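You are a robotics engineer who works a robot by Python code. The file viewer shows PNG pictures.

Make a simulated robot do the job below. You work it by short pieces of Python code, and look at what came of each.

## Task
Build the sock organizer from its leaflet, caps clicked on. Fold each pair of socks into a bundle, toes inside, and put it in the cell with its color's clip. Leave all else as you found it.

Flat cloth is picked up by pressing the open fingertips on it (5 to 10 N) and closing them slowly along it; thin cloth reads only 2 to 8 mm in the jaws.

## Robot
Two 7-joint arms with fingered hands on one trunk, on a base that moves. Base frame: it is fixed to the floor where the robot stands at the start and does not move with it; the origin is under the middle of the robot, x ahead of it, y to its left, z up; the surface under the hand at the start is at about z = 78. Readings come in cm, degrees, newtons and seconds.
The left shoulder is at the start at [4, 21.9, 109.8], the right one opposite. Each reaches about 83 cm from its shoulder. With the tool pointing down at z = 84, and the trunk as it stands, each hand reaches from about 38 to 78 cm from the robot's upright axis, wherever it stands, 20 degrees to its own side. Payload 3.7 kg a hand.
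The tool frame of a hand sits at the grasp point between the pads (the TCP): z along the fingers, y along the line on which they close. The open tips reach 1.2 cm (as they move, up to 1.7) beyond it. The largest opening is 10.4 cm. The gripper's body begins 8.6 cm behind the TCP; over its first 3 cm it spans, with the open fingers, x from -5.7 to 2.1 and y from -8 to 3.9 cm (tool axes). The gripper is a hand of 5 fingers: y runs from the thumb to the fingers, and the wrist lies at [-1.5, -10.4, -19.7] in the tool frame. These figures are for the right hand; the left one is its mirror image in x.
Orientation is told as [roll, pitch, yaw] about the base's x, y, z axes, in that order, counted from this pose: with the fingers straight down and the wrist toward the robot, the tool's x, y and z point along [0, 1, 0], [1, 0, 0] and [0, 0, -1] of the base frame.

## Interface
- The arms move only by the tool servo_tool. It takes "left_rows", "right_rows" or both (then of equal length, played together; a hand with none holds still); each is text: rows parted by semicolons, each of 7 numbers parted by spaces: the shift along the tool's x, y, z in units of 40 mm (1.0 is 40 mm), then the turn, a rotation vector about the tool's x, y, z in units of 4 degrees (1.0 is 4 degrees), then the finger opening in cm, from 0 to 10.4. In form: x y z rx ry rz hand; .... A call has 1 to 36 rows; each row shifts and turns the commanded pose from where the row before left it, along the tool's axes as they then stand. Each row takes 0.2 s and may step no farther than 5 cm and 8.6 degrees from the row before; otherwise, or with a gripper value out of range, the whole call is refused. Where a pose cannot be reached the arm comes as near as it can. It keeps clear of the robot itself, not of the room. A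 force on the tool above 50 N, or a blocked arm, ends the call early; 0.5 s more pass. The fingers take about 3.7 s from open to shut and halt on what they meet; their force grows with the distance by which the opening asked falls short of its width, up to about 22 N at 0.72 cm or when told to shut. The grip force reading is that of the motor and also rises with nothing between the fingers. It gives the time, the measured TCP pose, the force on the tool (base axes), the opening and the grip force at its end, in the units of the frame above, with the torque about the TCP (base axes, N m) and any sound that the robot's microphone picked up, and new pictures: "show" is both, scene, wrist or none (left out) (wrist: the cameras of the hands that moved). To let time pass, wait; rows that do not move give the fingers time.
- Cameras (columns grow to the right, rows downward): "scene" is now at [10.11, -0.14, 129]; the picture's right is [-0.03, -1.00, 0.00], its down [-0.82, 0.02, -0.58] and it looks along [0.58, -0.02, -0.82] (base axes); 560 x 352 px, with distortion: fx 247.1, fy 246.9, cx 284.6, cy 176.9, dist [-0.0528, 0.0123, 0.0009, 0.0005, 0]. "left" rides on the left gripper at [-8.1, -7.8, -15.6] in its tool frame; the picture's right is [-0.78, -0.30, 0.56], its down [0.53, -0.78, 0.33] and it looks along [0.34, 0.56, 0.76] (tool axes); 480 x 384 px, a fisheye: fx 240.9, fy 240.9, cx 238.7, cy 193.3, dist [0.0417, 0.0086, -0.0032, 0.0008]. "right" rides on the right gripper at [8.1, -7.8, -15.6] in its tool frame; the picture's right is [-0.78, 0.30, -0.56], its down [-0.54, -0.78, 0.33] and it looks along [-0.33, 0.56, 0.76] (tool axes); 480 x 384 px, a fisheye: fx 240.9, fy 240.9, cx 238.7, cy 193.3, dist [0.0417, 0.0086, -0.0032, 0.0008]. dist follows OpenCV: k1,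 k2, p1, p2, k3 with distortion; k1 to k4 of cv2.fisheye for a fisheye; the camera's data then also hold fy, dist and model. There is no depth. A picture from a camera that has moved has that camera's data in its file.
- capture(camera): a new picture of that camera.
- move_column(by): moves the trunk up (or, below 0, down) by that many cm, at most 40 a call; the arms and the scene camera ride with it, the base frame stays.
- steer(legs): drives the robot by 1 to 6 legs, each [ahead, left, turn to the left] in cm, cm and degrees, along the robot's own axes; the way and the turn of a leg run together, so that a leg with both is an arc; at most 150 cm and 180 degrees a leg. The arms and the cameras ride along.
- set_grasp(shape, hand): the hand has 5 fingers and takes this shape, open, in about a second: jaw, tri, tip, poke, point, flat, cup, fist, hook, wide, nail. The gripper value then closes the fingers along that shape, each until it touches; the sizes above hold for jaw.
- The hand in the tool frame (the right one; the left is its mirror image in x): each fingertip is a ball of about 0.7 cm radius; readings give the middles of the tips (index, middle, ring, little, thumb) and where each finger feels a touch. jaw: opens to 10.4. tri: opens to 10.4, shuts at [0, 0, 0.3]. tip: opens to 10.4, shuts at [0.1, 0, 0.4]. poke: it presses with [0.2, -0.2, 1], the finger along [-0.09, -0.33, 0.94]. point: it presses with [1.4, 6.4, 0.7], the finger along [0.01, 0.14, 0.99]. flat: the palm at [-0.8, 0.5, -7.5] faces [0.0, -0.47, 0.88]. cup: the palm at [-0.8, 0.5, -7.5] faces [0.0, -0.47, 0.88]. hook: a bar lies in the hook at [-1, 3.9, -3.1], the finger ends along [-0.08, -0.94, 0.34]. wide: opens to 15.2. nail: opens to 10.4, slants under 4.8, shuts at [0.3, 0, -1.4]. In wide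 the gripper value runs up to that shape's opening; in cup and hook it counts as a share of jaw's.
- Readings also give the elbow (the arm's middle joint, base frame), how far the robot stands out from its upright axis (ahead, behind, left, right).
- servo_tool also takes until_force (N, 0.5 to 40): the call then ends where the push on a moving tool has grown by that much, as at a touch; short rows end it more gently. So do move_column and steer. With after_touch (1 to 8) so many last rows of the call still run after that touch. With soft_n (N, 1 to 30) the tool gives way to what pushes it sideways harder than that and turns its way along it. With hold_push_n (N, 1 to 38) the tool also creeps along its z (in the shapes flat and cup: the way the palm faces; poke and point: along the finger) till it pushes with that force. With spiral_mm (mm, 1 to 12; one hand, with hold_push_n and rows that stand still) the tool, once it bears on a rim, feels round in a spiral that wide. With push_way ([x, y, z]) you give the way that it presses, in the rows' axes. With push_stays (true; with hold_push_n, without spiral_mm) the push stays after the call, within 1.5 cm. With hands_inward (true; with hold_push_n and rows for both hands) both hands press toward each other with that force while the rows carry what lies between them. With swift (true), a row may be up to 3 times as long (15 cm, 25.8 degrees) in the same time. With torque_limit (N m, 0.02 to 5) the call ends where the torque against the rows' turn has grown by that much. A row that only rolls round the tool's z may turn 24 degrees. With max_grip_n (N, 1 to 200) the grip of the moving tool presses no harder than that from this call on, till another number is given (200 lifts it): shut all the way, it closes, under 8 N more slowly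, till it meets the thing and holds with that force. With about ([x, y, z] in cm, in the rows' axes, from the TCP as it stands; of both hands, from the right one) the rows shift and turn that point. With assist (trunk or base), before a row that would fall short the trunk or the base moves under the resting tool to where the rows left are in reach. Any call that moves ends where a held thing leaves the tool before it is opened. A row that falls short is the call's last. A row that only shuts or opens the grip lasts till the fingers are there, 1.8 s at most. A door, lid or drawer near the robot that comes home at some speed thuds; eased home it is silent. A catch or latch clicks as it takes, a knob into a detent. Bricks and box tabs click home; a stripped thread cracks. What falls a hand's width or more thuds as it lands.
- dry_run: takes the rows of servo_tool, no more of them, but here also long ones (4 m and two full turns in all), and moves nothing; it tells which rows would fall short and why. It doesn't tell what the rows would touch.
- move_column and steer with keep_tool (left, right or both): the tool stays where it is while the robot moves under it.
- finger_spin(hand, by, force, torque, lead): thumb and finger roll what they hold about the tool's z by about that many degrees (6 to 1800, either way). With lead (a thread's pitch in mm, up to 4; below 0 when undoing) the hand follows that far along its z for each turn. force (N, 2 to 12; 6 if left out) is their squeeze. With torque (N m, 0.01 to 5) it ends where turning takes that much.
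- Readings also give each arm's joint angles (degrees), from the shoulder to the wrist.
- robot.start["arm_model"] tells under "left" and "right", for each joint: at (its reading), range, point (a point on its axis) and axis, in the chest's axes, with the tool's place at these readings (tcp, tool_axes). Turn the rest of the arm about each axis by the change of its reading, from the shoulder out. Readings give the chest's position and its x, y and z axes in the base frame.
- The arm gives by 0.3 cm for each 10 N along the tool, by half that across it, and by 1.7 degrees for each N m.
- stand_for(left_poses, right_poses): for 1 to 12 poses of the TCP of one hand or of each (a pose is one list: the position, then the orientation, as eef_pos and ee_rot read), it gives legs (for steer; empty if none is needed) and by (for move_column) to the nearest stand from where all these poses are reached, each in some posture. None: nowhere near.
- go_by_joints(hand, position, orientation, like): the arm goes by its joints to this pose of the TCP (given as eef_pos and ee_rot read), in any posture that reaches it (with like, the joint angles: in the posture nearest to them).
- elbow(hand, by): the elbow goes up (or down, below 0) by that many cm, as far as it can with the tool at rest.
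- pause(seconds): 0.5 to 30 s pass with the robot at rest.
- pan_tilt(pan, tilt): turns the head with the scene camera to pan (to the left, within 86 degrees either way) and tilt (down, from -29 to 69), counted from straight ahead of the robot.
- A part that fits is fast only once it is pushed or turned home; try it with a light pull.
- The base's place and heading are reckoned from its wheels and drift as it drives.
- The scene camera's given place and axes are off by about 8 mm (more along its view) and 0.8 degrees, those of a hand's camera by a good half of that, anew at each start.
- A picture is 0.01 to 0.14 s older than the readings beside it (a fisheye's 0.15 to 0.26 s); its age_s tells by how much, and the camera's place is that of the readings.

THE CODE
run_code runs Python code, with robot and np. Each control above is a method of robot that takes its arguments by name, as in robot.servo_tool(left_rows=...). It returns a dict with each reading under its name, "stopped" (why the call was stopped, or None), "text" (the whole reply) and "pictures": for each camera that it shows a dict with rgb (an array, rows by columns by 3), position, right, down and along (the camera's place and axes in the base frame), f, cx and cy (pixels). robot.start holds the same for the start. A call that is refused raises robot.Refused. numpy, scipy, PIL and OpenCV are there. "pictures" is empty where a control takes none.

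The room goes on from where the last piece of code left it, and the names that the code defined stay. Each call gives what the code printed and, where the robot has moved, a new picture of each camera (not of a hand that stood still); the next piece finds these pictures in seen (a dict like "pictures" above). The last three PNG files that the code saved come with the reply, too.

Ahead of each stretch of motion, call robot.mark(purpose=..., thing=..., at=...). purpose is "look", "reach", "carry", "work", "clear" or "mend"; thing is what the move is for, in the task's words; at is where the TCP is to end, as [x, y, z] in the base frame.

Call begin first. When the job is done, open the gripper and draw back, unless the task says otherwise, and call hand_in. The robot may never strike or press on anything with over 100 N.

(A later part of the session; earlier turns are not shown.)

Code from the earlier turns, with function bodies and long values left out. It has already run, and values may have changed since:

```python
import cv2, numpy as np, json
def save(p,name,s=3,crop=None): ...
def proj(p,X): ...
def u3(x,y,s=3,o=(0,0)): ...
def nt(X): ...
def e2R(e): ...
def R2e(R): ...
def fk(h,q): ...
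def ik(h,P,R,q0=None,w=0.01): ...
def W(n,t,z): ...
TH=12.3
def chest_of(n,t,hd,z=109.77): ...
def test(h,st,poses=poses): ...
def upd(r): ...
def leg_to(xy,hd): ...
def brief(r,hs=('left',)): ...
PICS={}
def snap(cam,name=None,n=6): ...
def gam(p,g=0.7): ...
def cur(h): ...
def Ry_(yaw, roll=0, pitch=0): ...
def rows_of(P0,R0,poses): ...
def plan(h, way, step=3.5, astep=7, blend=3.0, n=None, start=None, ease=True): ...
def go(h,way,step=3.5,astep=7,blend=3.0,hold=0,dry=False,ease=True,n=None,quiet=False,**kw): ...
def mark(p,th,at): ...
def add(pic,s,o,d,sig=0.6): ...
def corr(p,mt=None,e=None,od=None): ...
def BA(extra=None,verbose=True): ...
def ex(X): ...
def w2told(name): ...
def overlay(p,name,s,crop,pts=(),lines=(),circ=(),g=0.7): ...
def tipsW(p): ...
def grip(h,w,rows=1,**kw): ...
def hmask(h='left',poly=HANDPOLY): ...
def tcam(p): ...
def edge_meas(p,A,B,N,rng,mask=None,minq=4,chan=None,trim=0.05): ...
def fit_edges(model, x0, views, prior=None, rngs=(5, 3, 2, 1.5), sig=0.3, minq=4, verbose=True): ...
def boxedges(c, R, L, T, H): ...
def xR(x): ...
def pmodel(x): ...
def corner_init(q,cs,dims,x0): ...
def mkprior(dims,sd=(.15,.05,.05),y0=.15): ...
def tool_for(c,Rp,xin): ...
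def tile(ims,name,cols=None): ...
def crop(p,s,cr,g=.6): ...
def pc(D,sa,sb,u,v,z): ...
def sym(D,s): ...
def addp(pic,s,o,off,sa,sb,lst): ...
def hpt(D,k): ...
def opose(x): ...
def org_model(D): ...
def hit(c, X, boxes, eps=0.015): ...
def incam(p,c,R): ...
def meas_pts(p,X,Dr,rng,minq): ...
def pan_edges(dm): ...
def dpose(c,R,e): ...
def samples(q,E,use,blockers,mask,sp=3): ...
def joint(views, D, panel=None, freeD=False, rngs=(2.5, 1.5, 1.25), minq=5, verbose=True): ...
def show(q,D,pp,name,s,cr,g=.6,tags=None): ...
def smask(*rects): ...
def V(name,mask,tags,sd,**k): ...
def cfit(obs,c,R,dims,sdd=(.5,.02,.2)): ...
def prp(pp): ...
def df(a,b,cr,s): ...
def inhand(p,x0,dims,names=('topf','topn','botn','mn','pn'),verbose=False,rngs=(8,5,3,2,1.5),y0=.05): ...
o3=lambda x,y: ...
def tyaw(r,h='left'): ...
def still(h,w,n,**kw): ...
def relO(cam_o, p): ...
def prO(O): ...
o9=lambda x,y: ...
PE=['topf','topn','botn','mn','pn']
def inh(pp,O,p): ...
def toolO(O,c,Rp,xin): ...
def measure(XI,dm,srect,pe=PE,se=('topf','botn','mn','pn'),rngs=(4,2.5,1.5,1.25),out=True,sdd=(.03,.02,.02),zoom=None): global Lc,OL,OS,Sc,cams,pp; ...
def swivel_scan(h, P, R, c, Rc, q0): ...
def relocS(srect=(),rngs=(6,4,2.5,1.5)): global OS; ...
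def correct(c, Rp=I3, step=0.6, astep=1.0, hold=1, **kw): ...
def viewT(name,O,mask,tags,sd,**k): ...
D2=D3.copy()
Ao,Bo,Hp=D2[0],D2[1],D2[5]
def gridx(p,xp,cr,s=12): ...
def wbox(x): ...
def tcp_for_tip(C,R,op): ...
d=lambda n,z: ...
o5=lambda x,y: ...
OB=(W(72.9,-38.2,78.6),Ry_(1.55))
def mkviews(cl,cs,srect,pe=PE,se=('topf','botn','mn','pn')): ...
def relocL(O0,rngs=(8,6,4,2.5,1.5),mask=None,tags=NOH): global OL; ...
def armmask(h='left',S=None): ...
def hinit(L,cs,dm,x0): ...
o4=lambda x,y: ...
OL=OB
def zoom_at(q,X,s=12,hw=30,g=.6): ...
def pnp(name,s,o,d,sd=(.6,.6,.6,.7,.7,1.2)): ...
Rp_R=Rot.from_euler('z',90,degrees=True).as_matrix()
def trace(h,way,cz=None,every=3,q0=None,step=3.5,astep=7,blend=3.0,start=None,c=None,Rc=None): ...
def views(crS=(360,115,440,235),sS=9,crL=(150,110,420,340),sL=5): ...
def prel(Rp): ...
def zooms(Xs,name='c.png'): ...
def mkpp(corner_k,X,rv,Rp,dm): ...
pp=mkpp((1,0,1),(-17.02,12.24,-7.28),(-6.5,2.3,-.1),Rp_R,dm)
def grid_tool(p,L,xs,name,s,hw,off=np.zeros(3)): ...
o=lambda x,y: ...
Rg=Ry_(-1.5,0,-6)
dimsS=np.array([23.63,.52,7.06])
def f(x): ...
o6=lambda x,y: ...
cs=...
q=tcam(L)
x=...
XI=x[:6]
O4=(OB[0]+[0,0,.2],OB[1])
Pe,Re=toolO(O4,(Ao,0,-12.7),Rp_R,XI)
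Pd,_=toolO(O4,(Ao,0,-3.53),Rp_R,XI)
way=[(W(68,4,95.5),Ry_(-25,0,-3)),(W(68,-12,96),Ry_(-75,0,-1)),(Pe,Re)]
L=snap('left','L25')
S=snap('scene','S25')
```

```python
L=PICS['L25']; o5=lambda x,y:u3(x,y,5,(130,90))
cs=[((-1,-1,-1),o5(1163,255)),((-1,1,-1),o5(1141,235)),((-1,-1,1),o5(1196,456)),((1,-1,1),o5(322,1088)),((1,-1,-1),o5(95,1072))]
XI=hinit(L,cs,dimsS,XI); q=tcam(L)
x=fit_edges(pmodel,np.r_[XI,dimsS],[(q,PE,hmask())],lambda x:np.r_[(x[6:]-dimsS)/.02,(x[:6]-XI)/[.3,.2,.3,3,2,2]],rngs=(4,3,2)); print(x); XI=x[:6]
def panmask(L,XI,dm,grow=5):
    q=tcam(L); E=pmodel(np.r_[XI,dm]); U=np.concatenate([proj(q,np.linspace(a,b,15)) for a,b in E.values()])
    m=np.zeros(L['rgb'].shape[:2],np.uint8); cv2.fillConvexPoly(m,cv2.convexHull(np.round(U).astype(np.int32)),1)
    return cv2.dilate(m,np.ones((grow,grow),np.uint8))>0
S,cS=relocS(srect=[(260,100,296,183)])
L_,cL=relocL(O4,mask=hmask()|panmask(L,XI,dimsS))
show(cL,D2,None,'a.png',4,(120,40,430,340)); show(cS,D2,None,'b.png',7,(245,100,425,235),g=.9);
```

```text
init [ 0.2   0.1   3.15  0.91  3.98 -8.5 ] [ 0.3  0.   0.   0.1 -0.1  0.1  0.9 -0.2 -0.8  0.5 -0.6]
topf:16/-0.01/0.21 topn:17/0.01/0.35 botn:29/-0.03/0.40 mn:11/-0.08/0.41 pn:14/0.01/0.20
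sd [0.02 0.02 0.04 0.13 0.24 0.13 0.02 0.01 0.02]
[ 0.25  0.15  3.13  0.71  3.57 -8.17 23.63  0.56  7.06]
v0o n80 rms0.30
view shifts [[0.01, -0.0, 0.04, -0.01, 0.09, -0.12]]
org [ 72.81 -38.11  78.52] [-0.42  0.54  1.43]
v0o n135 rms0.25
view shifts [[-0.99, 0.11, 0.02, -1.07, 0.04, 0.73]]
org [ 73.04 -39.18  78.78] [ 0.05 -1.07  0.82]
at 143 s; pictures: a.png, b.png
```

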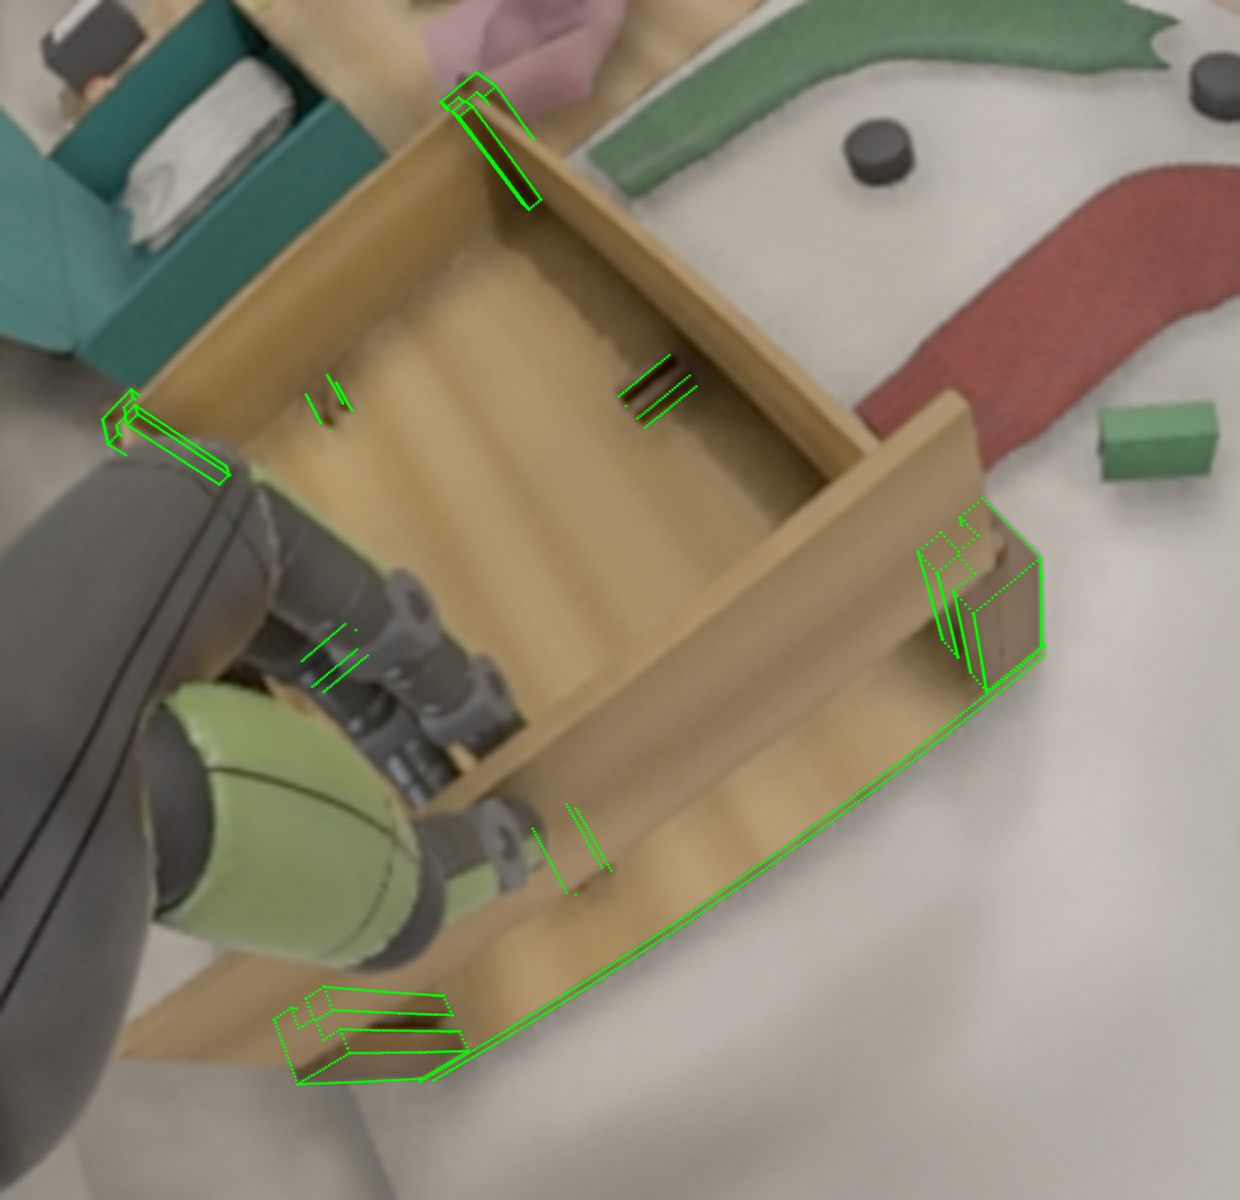

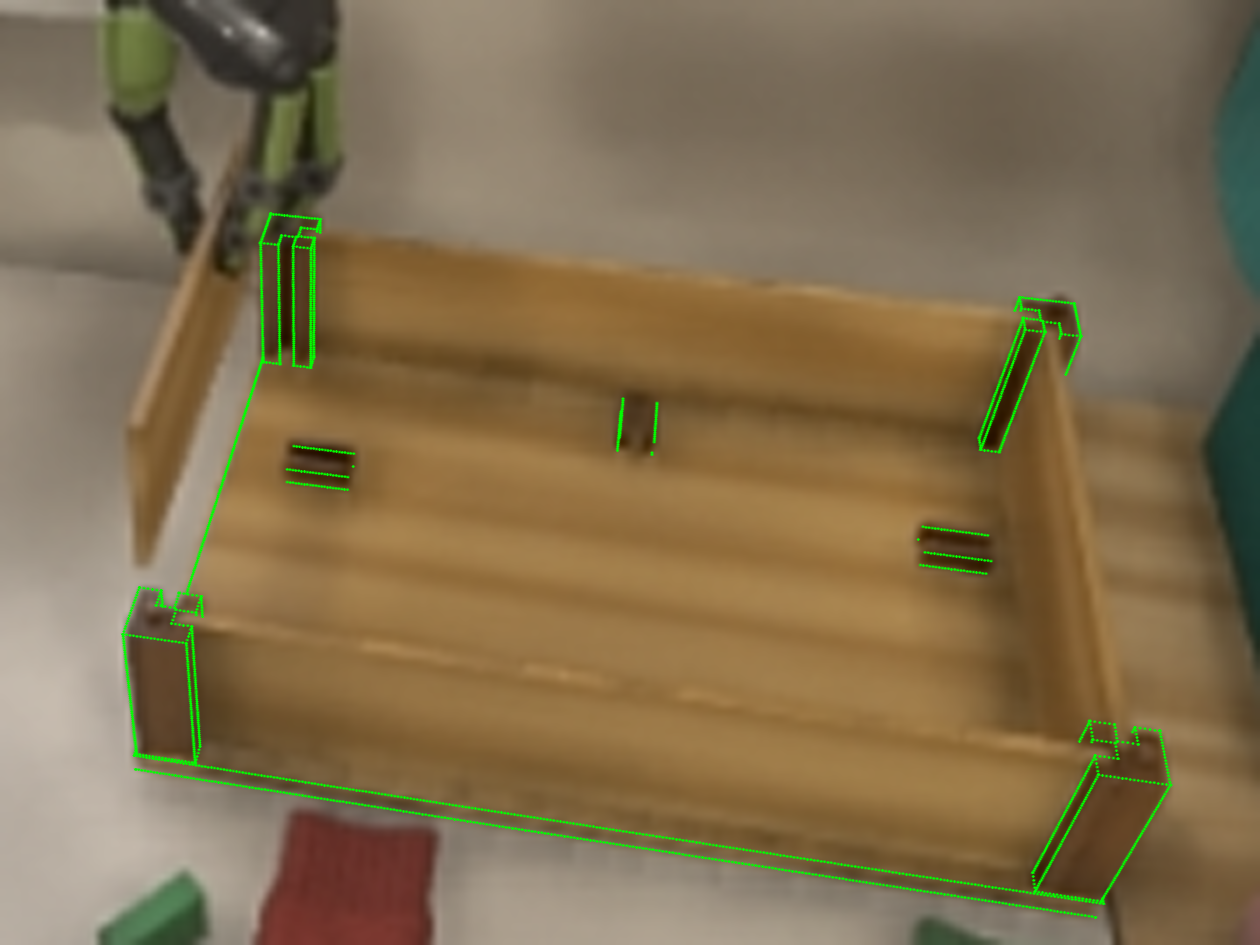

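```python
hr=[(258,90,275,138),(277,100,296,141)]
XI=measure(XI,dimsS,hr,se=('topn','botf','mn'),out=False,sdd=(.05,.02,.02)); prel(Rp_R)
views(crS=(250,100,310,215),sS=9,crL=(130,110,400,340))
```

```text
v0o n151 rms0.28 | v0p n85 rms0.22 | v1o n115 rms0.28 | v1p n24 rms0.26
view shifts [[-0.0, 0.01, -0.01, -0.15, -0.12, 0.0], [0.01, 0.06, 0.05, -0.12, 0.41, -0.15]]
panel sd [0.04 0.02 0.04 0.13 0.2  0.09 0.04 0.01 0.02] dims [23.72  0.56  7.06]
panel c [ 18.12  -0.25 -12.56] rot [ 0.74  1.64 89.22] dims [23.72  0.56  7.06]
org [ 73.04 -39.19  78.79] [-0.07 -1.22  0.81]
org [ 72.87 -38.1   78.47] [-0.01  0.42  1.58]
in hand [ 0.25  0.23  3.27  0.88  4.05 -8.43]
bottom end 1 [18.37 11.65 -9.15]
bottom end -1 [ 18.06 -12.07  -8.91]
rel rot (org axes) [-0.58  1.51 -0.77]
at 143 s; pictures: b.png, a.png
```

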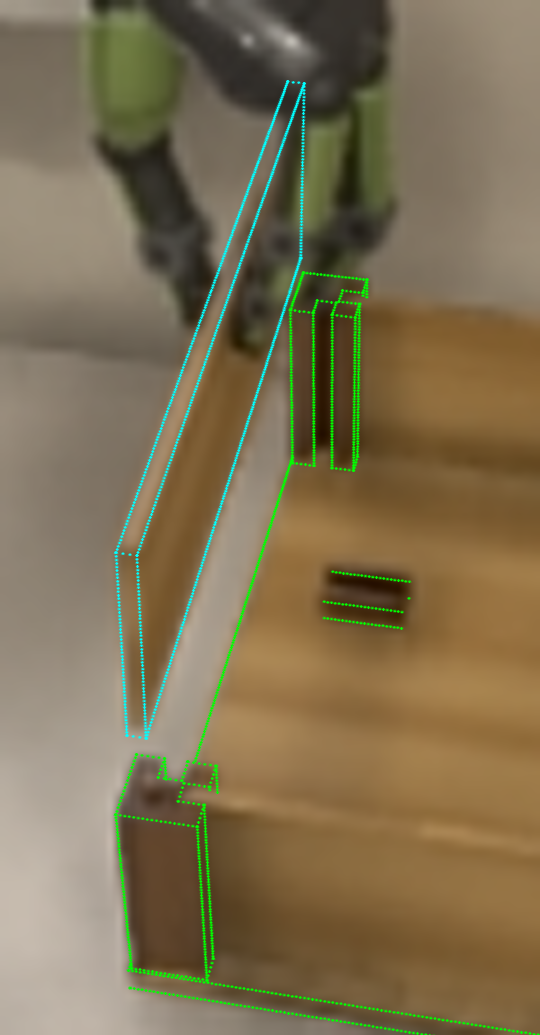

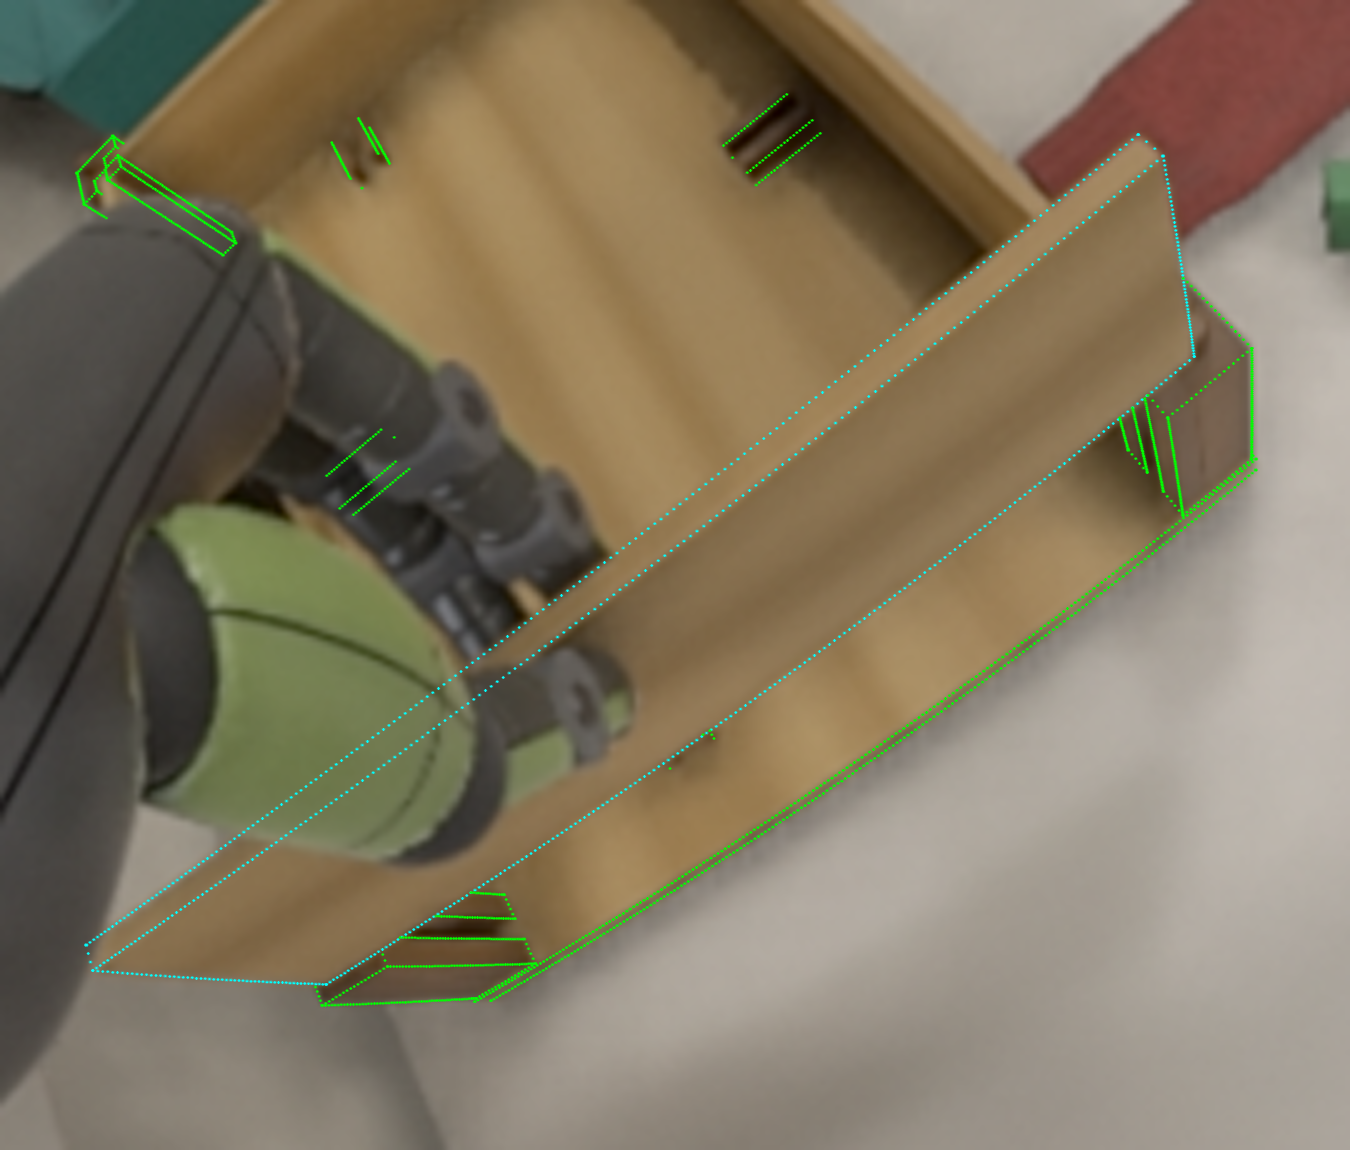

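```python
dimsS=np.array([23.66,.53,7.06])
r=correct((Ao,0,-11.05),Rp_R)
hr=[(260,90,277,143),(279,100,298,146)]
XI=measure(XI,dimsS,hr,se=('topn','botf','mn'),out=False,sdd=(.05,.02,.02)); prel(Rp_R)
zooms([(Ao,Bo,-Hp),(Ao,-Bo,-Hp)])
```

```text
t 144.8 stopped None base [16.84, -33.47, -17.6] chest z 113.27
left pos [75.48, -5.76, 93.08] nt [ 72.52 -21.71  93.08] rot [-2.7, -1.2, -85.5] F [-0.1, 0.2, -0.8] M [-0.03, -0.02, 0.03] w 0.0 gf 10.0 q [70.5, 70.0, -62.6, 68.7, 117.4, -85.3, -70.1] elb [47.99, 10.39, 109.99]
  | left_touch: [[-0.82, 0.25, 0.57], [1.0, 0.06, 0.46], [2.72, -0.21, -0.03], -, [0.0, -0.38, 0.32]]
  | left joints allow a turn about the tool's z of: [50.0, -240.0]
v0o n180 rms0.30 | v0p n84 rms0.21 | v1o n103 rms0.24 | v1p n23 rms0.16
view shifts [[0.1, -0.19, -0.1, 0.28, -0.25, -0.21], [-0.01, -0.02, -0.01, -0.02, -0.05, 0.02]]
panel sd [0.03 0.02 0.04 0.12 0.19 0.09 0.04 0.01 0.02] dims [23.66  0.56  7.05]
panel c [ 17.1    0.24 -11.15] rot [ 0.29 -0.29 90.97] dims [23.66  0.56  7.05]
org [ 72.85 -39.09  78.88] [-0.32 -0.94  1.02]
org [ 72.85 -38.11  78.48] [-0.06  0.41  1.56]
in hand [ 0.26  0.14  3.14  0.74  3.38 -7.87]
bottom end 1 [16.9  12.05 -7.55]
bottom end -1 [ 17.3  -11.61  -7.7 ]
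rel rot (org axes) [0.37 0.   0.97]
at 145 s; pictures: scene, left, c.png
```

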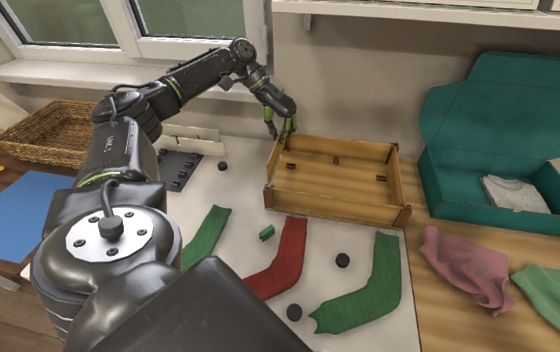

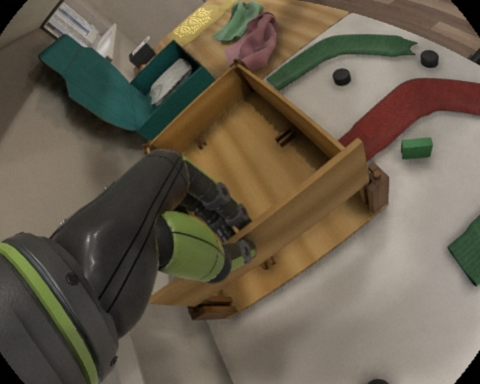

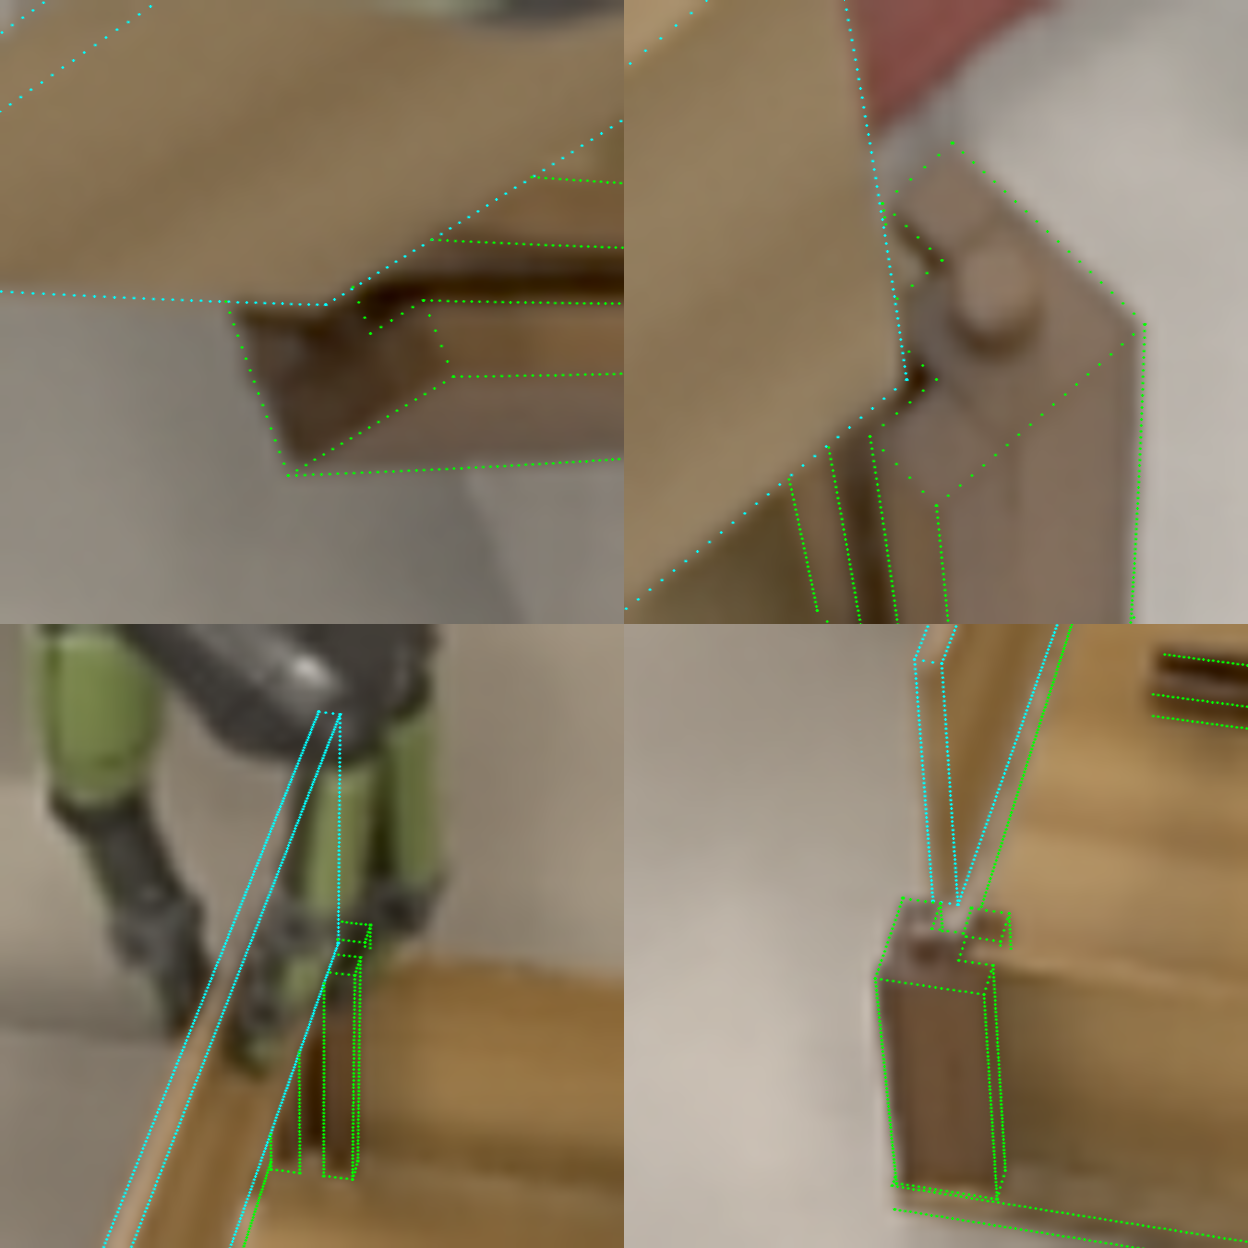

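```python
r=correct((Ao,0,-10.88),Rp_R)
XI=measure(XI,dimsS,hr,se=('topn','botf','mn'),out=False,sdd=(.05,.02,.02)); prel(Rp_R)
zooms([(Ao,Bo,-Hp),(Ao,-Bo,-Hp)])
```

```text
t 145.5 stopped None base [16.84, -33.47, -17.6] chest z 113.27
left pos [75.2, -5.65, 92.83] nt [ 72.27 -21.54  92.83] rot [-2.3, -1.1, -84.7] F [-0.3, -0.3, -0.7] M [0.06, -0.05, 0.03] w 0.11 gf 9.5 q [69.7, 71.1, -62.6, 70.4, 117.5, -83.8, -69.4] elb [47.51, 10.8, 109.99]
  | left_touch: [[-0.62, 0.38, 0.42], [0.95, -0.02, 0.49], [2.66, -0.19, 0.01], -, [0.04, -0.47, 0.22]]
  | left joints allow a turn about the tool's z of: [90.0, -240.0]
v0o n184 rms0.28 | v0p n90 rms0.21 | v1o n92 rms0.21 | v1p n21 rms0.34
view shifts [[0.18, 0.18, -0.02, -0.2, -0.04, -0.51], [0.02, -0.01, -0.03, -0.02, -0.04, 0.04]]
panel sd [0.03 0.02 0.04 0.12 0.18 0.08 0.04 0.01 0.02] dims [23.64  0.56  7.05]
panel c [ 17.04   0.08 -10.98] rot [ 0.22 -1.89 91.02] dims [23.64  0.56  7.05]
org [ 73.03 -38.9   78.91] [-0.38 -1.14  1.54]
org [ 72.84 -38.09  78.51] [-0.1   0.38  1.52]
in hand [ 0.32  0.18  3.05 -0.5   2.28 -7.48]
bottom end 1 [16.76 11.81 -7.18]
bottom end -1 [ 17.19 -11.81  -7.73]
rel rot (org axes) [ 1.34 -1.07  1.03]
at 145 s; pictures: scene, c.png
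```

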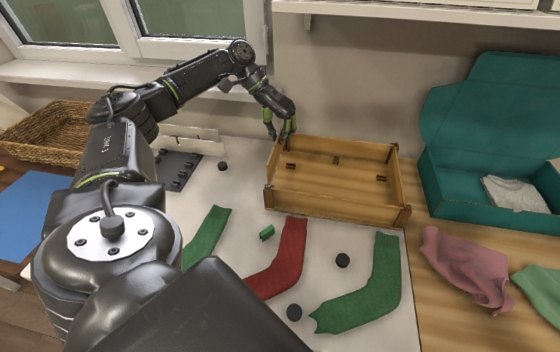

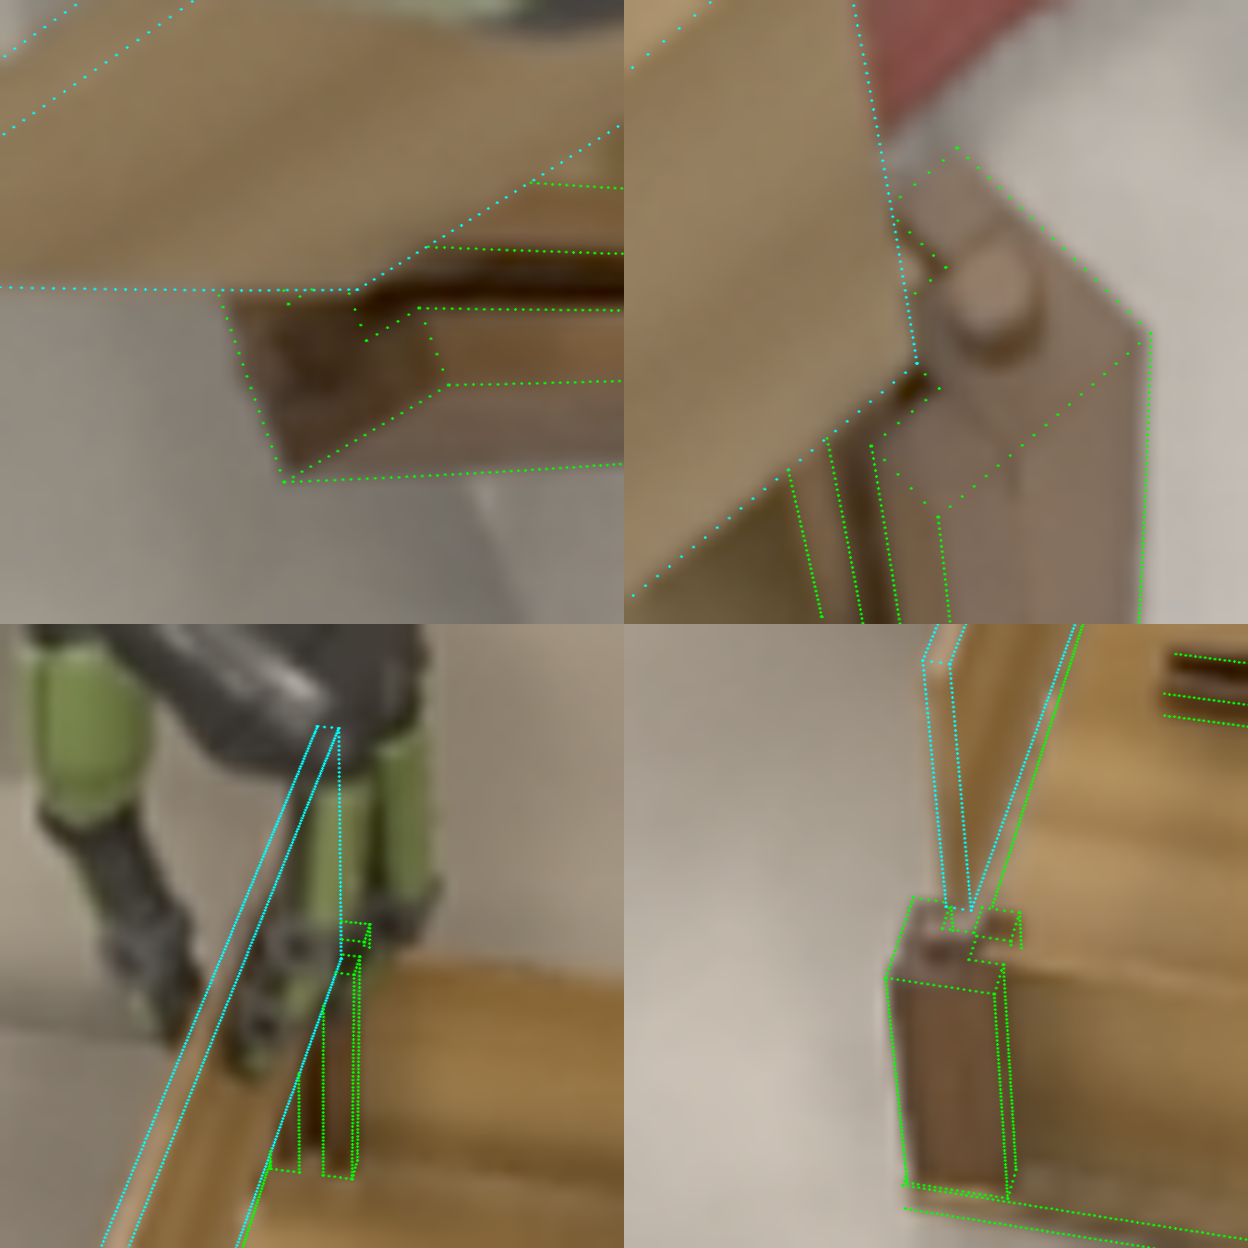

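```python
tg=mkpp((1,0,1),(Ao,11.80,-7.28),(.6,-.5,0),Rp_R,pp[2])
print('near bottom',tg[0]+tg[1]@(np.array([-1,0,1])*pp[2]/2))
r=correct(tg[0],tg[1])
XI=measure(XI,dimsS,hr,se=('topn','botf','mn'),out=False,sdd=(.05,.02,.02)); prel(Rp_R)
zooms([(Ao,Bo,-Hp),(Ao,-Bo,-Hp)])
```

```text
near bottom [ 17.2  -11.83  -7.53]
t 146.3 stopped None base [16.84, -33.47, -17.6] chest z 113.27
left pos [75.05, -5.6, 92.71] nt [ 72.13 -21.46  92.71] rot [-1.7, -0.9, -83.6] F [-0.2, -0.3, -0.2] M [0.09, -0.05, 0.03] w 0.11 gf 9.4 q [69.0, 72.3, -62.5, 72.3, 117.5, -82.0, -68.3] elb [47.0, 11.28, 110.1]
  | left_touch: [[-0.62, 0.32, 0.39], [0.99, 0.02, 0.31], [2.77, -0.15, 0.01], -, [0.07, -0.4, 0.39]]
  | left joints allow a turn about the tool's z of: [100.0, -230.0]
v0o n187 rms0.32 | v0p n93 rms0.21 | v1o n99 rms0.23 | v1p n21 rms0.26
view shifts [[-0.05, 0.11, -0.04, -0.05, 0.06, -0.17], [-0.01, 0.0, -0.0, -0.04, 0.07, -0.06]]
panel sd [0.03 0.02 0.04 0.12 0.18 0.08 0.04 0.01 0.02] dims [23.64  0.56  7.06]
panel c [ 17.2   -0.08 -10.8 ] rot [-0.47 -1.3  89.91] dims [23.64  0.56  7.06]
org [ 73.14 -38.94  78.95] [-0.32 -1.19  1.71]
org [ 72.84 -38.09  78.52] [-0.03  0.35  1.58]
in hand [ 0.3   0.17  3.06 -0.61  2.51 -7.66]
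bottom end 1 [17.15 11.7  -7.16]
bottom end -1 [ 17.12 -11.93  -7.38]
rel rot (org axes) [ 0.53 -1.13 -0.08]
at 146 s; pictures: scene, c.png
```

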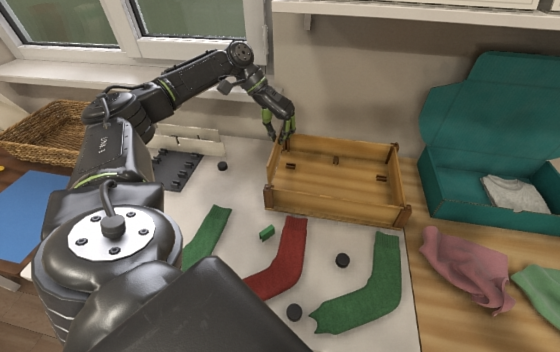

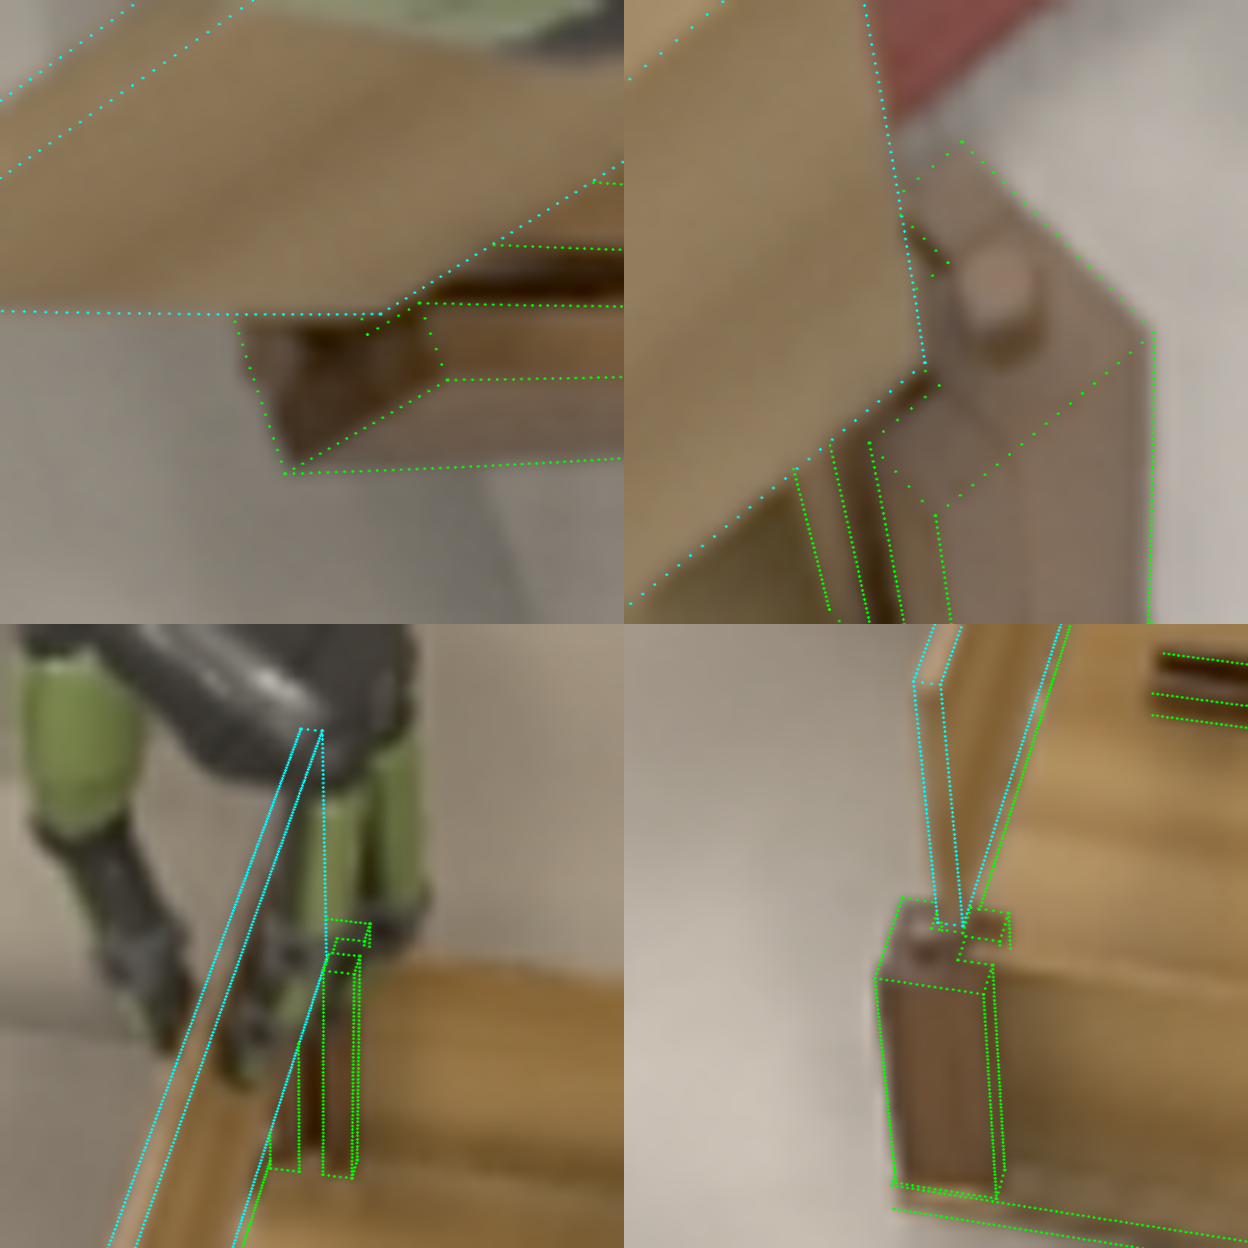

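```python
P,R=cur('left'); ea=OL[1][:,0]; eb=OL[1][:,1]; ez=OL[1][:,2]
d=.06*ea+.12*eb
ps=[(P+d,R,0),(P+d+.1*ez,R,0),(P+d+.45*ez,R,0),(P+d+.9*ez,R,0)]
r=upd(robot.servo_tool(left_rows=rows_of(P,R,ps))); brief(r)
XI=measure(XI,dimsS,hr,se=('topn','botf','mn'),out=False,sdd=(.05,.02,.02)); prel(Rp_R)
zooms([(Ao,Bo,-Hp),(Ao,-Bo,-Hp)])
```

```text
t 147.4 stopped None base [16.84, -33.47, -17.6] chest z 113.27
left pos [75.19, -5.52, 91.87] nt [ 72.29 -21.41  91.87] rot [-1.8, -1.0, -83.6] F [-0.2, -0.4, -1.0] M [0.02, -0.02, 0.04] w 0.11 gf 9.8 q [68.0, 72.0, -62.6, 71.6, 117.6, -81.3, -69.3] elb [47.09, 11.2, 109.92]
  | left_touch: [[-0.73, 0.15, 0.45], [1.08, -0.01, 0.4], [2.68, -0.13, 0.03], -, [0.16, -0.54, 0.28]]
  | left joints allow a turn about the tool's z of: [100.0, -230.0]
v0o n181 rms0.29 | v0p n85 rms0.23 | v1o n91 rms0.27 | v1p n22 rms0.25
view shifts [[-0.04, -0.05, 0.36, 0.12, -0.08, 0.2], [-0.02, 0.04, 0.06, -0.05, -0.07, 0.0]]
panel sd [0.03 0.02 0.04 0.12 0.19 0.09 0.04 0.01 0.02] dims [23.69  0.57  7.06]
panel c [ 17.25  -0.03 -10.24] rot [-0.47 -1.81 90.21] dims [23.69  0.57  7.06]
org [ 73.1  -38.99  78.59] [-0.39 -1.07  1.51]
org [ 72.89 -38.11  78.46] [-0.1   0.3   1.57]
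in hand [ 0.26  0.2   3.16 -0.94  2.2  -7.16]
bottom end 1 [17.12 11.76 -6.54]
bottom end -1 [ 17.21 -11.93  -6.89]
rel rot (org axes) [ 0.85 -1.45  0.21]
at 147 s; pictures: scene, left, c.png
```

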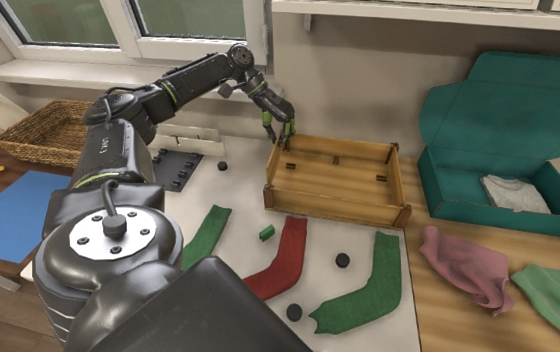

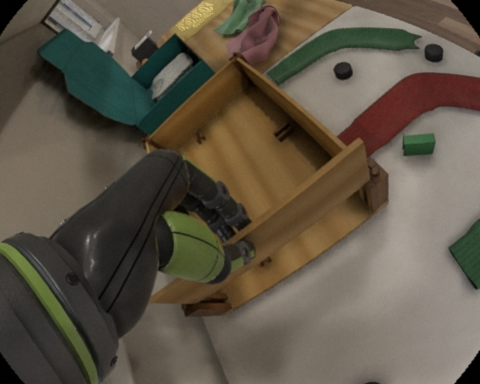

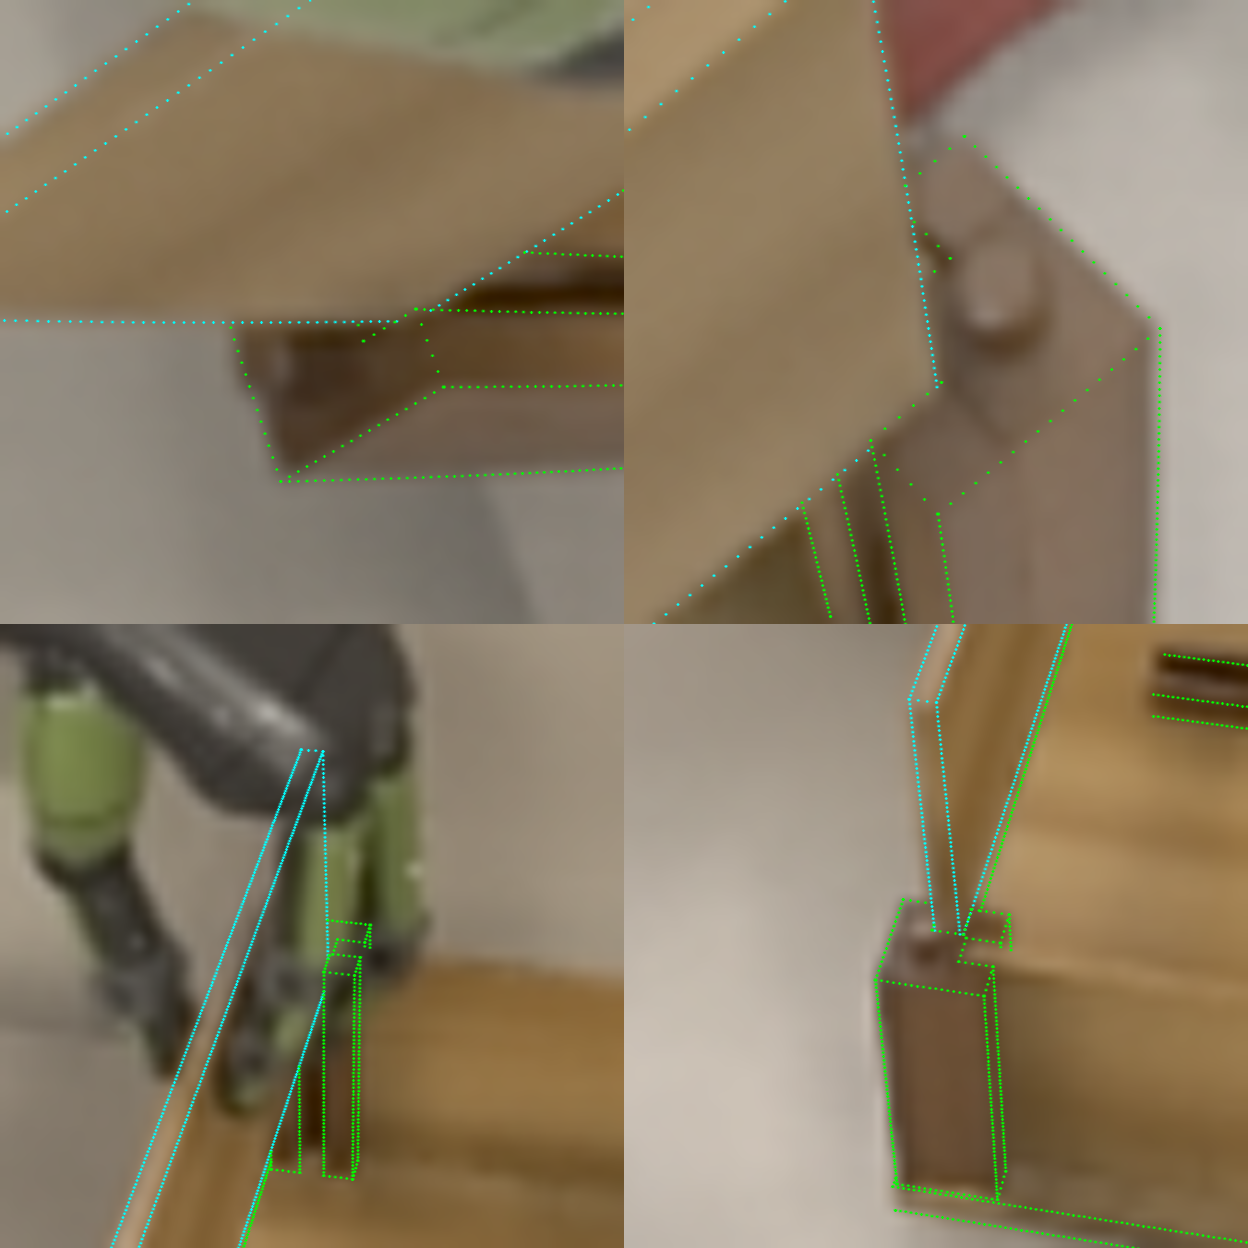

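```python
r=upd(robot.move_column(by=-7.2,until_force=5)); brief(r)
L=snap('left','L26'); S=snap('scene','S26'); save(gam(L,.7),'a.png',3); save(gam(S,.9),'b.png',7,(245,90,430,230))
```

```text
t 152.0 stopped the force on the tool changed by as much as was asked; the commanded pose is now the measured one base [16.84, -33.47, -17.6] chest z 107.11
left pos [75.26, -5.55, 85.61] nt [ 72.35 -21.46  85.61] rot [-1.8, -1.0, -83.6] F [1.1, -1.4, 0.2] M [0.04, -0.02, 0.02] w 0.0 gf 9.2 q [68.4, 71.9, -63.3, 71.4, 117.8, -81.0, -69.5] elb [47.2, 11.09, 103.71]
  | left_touch: [[-0.76, 0.34, 0.54], [1.05, 0.13, 0.43], [2.78, -0.16, 0.05], -, [-0.06, -0.48, 0.29]]
  | stopped: the force on the tool changed by as much as was asked; the commanded pose is now the measured one
at 152 s; pictures: scene, right, left, a.png, b.png
```

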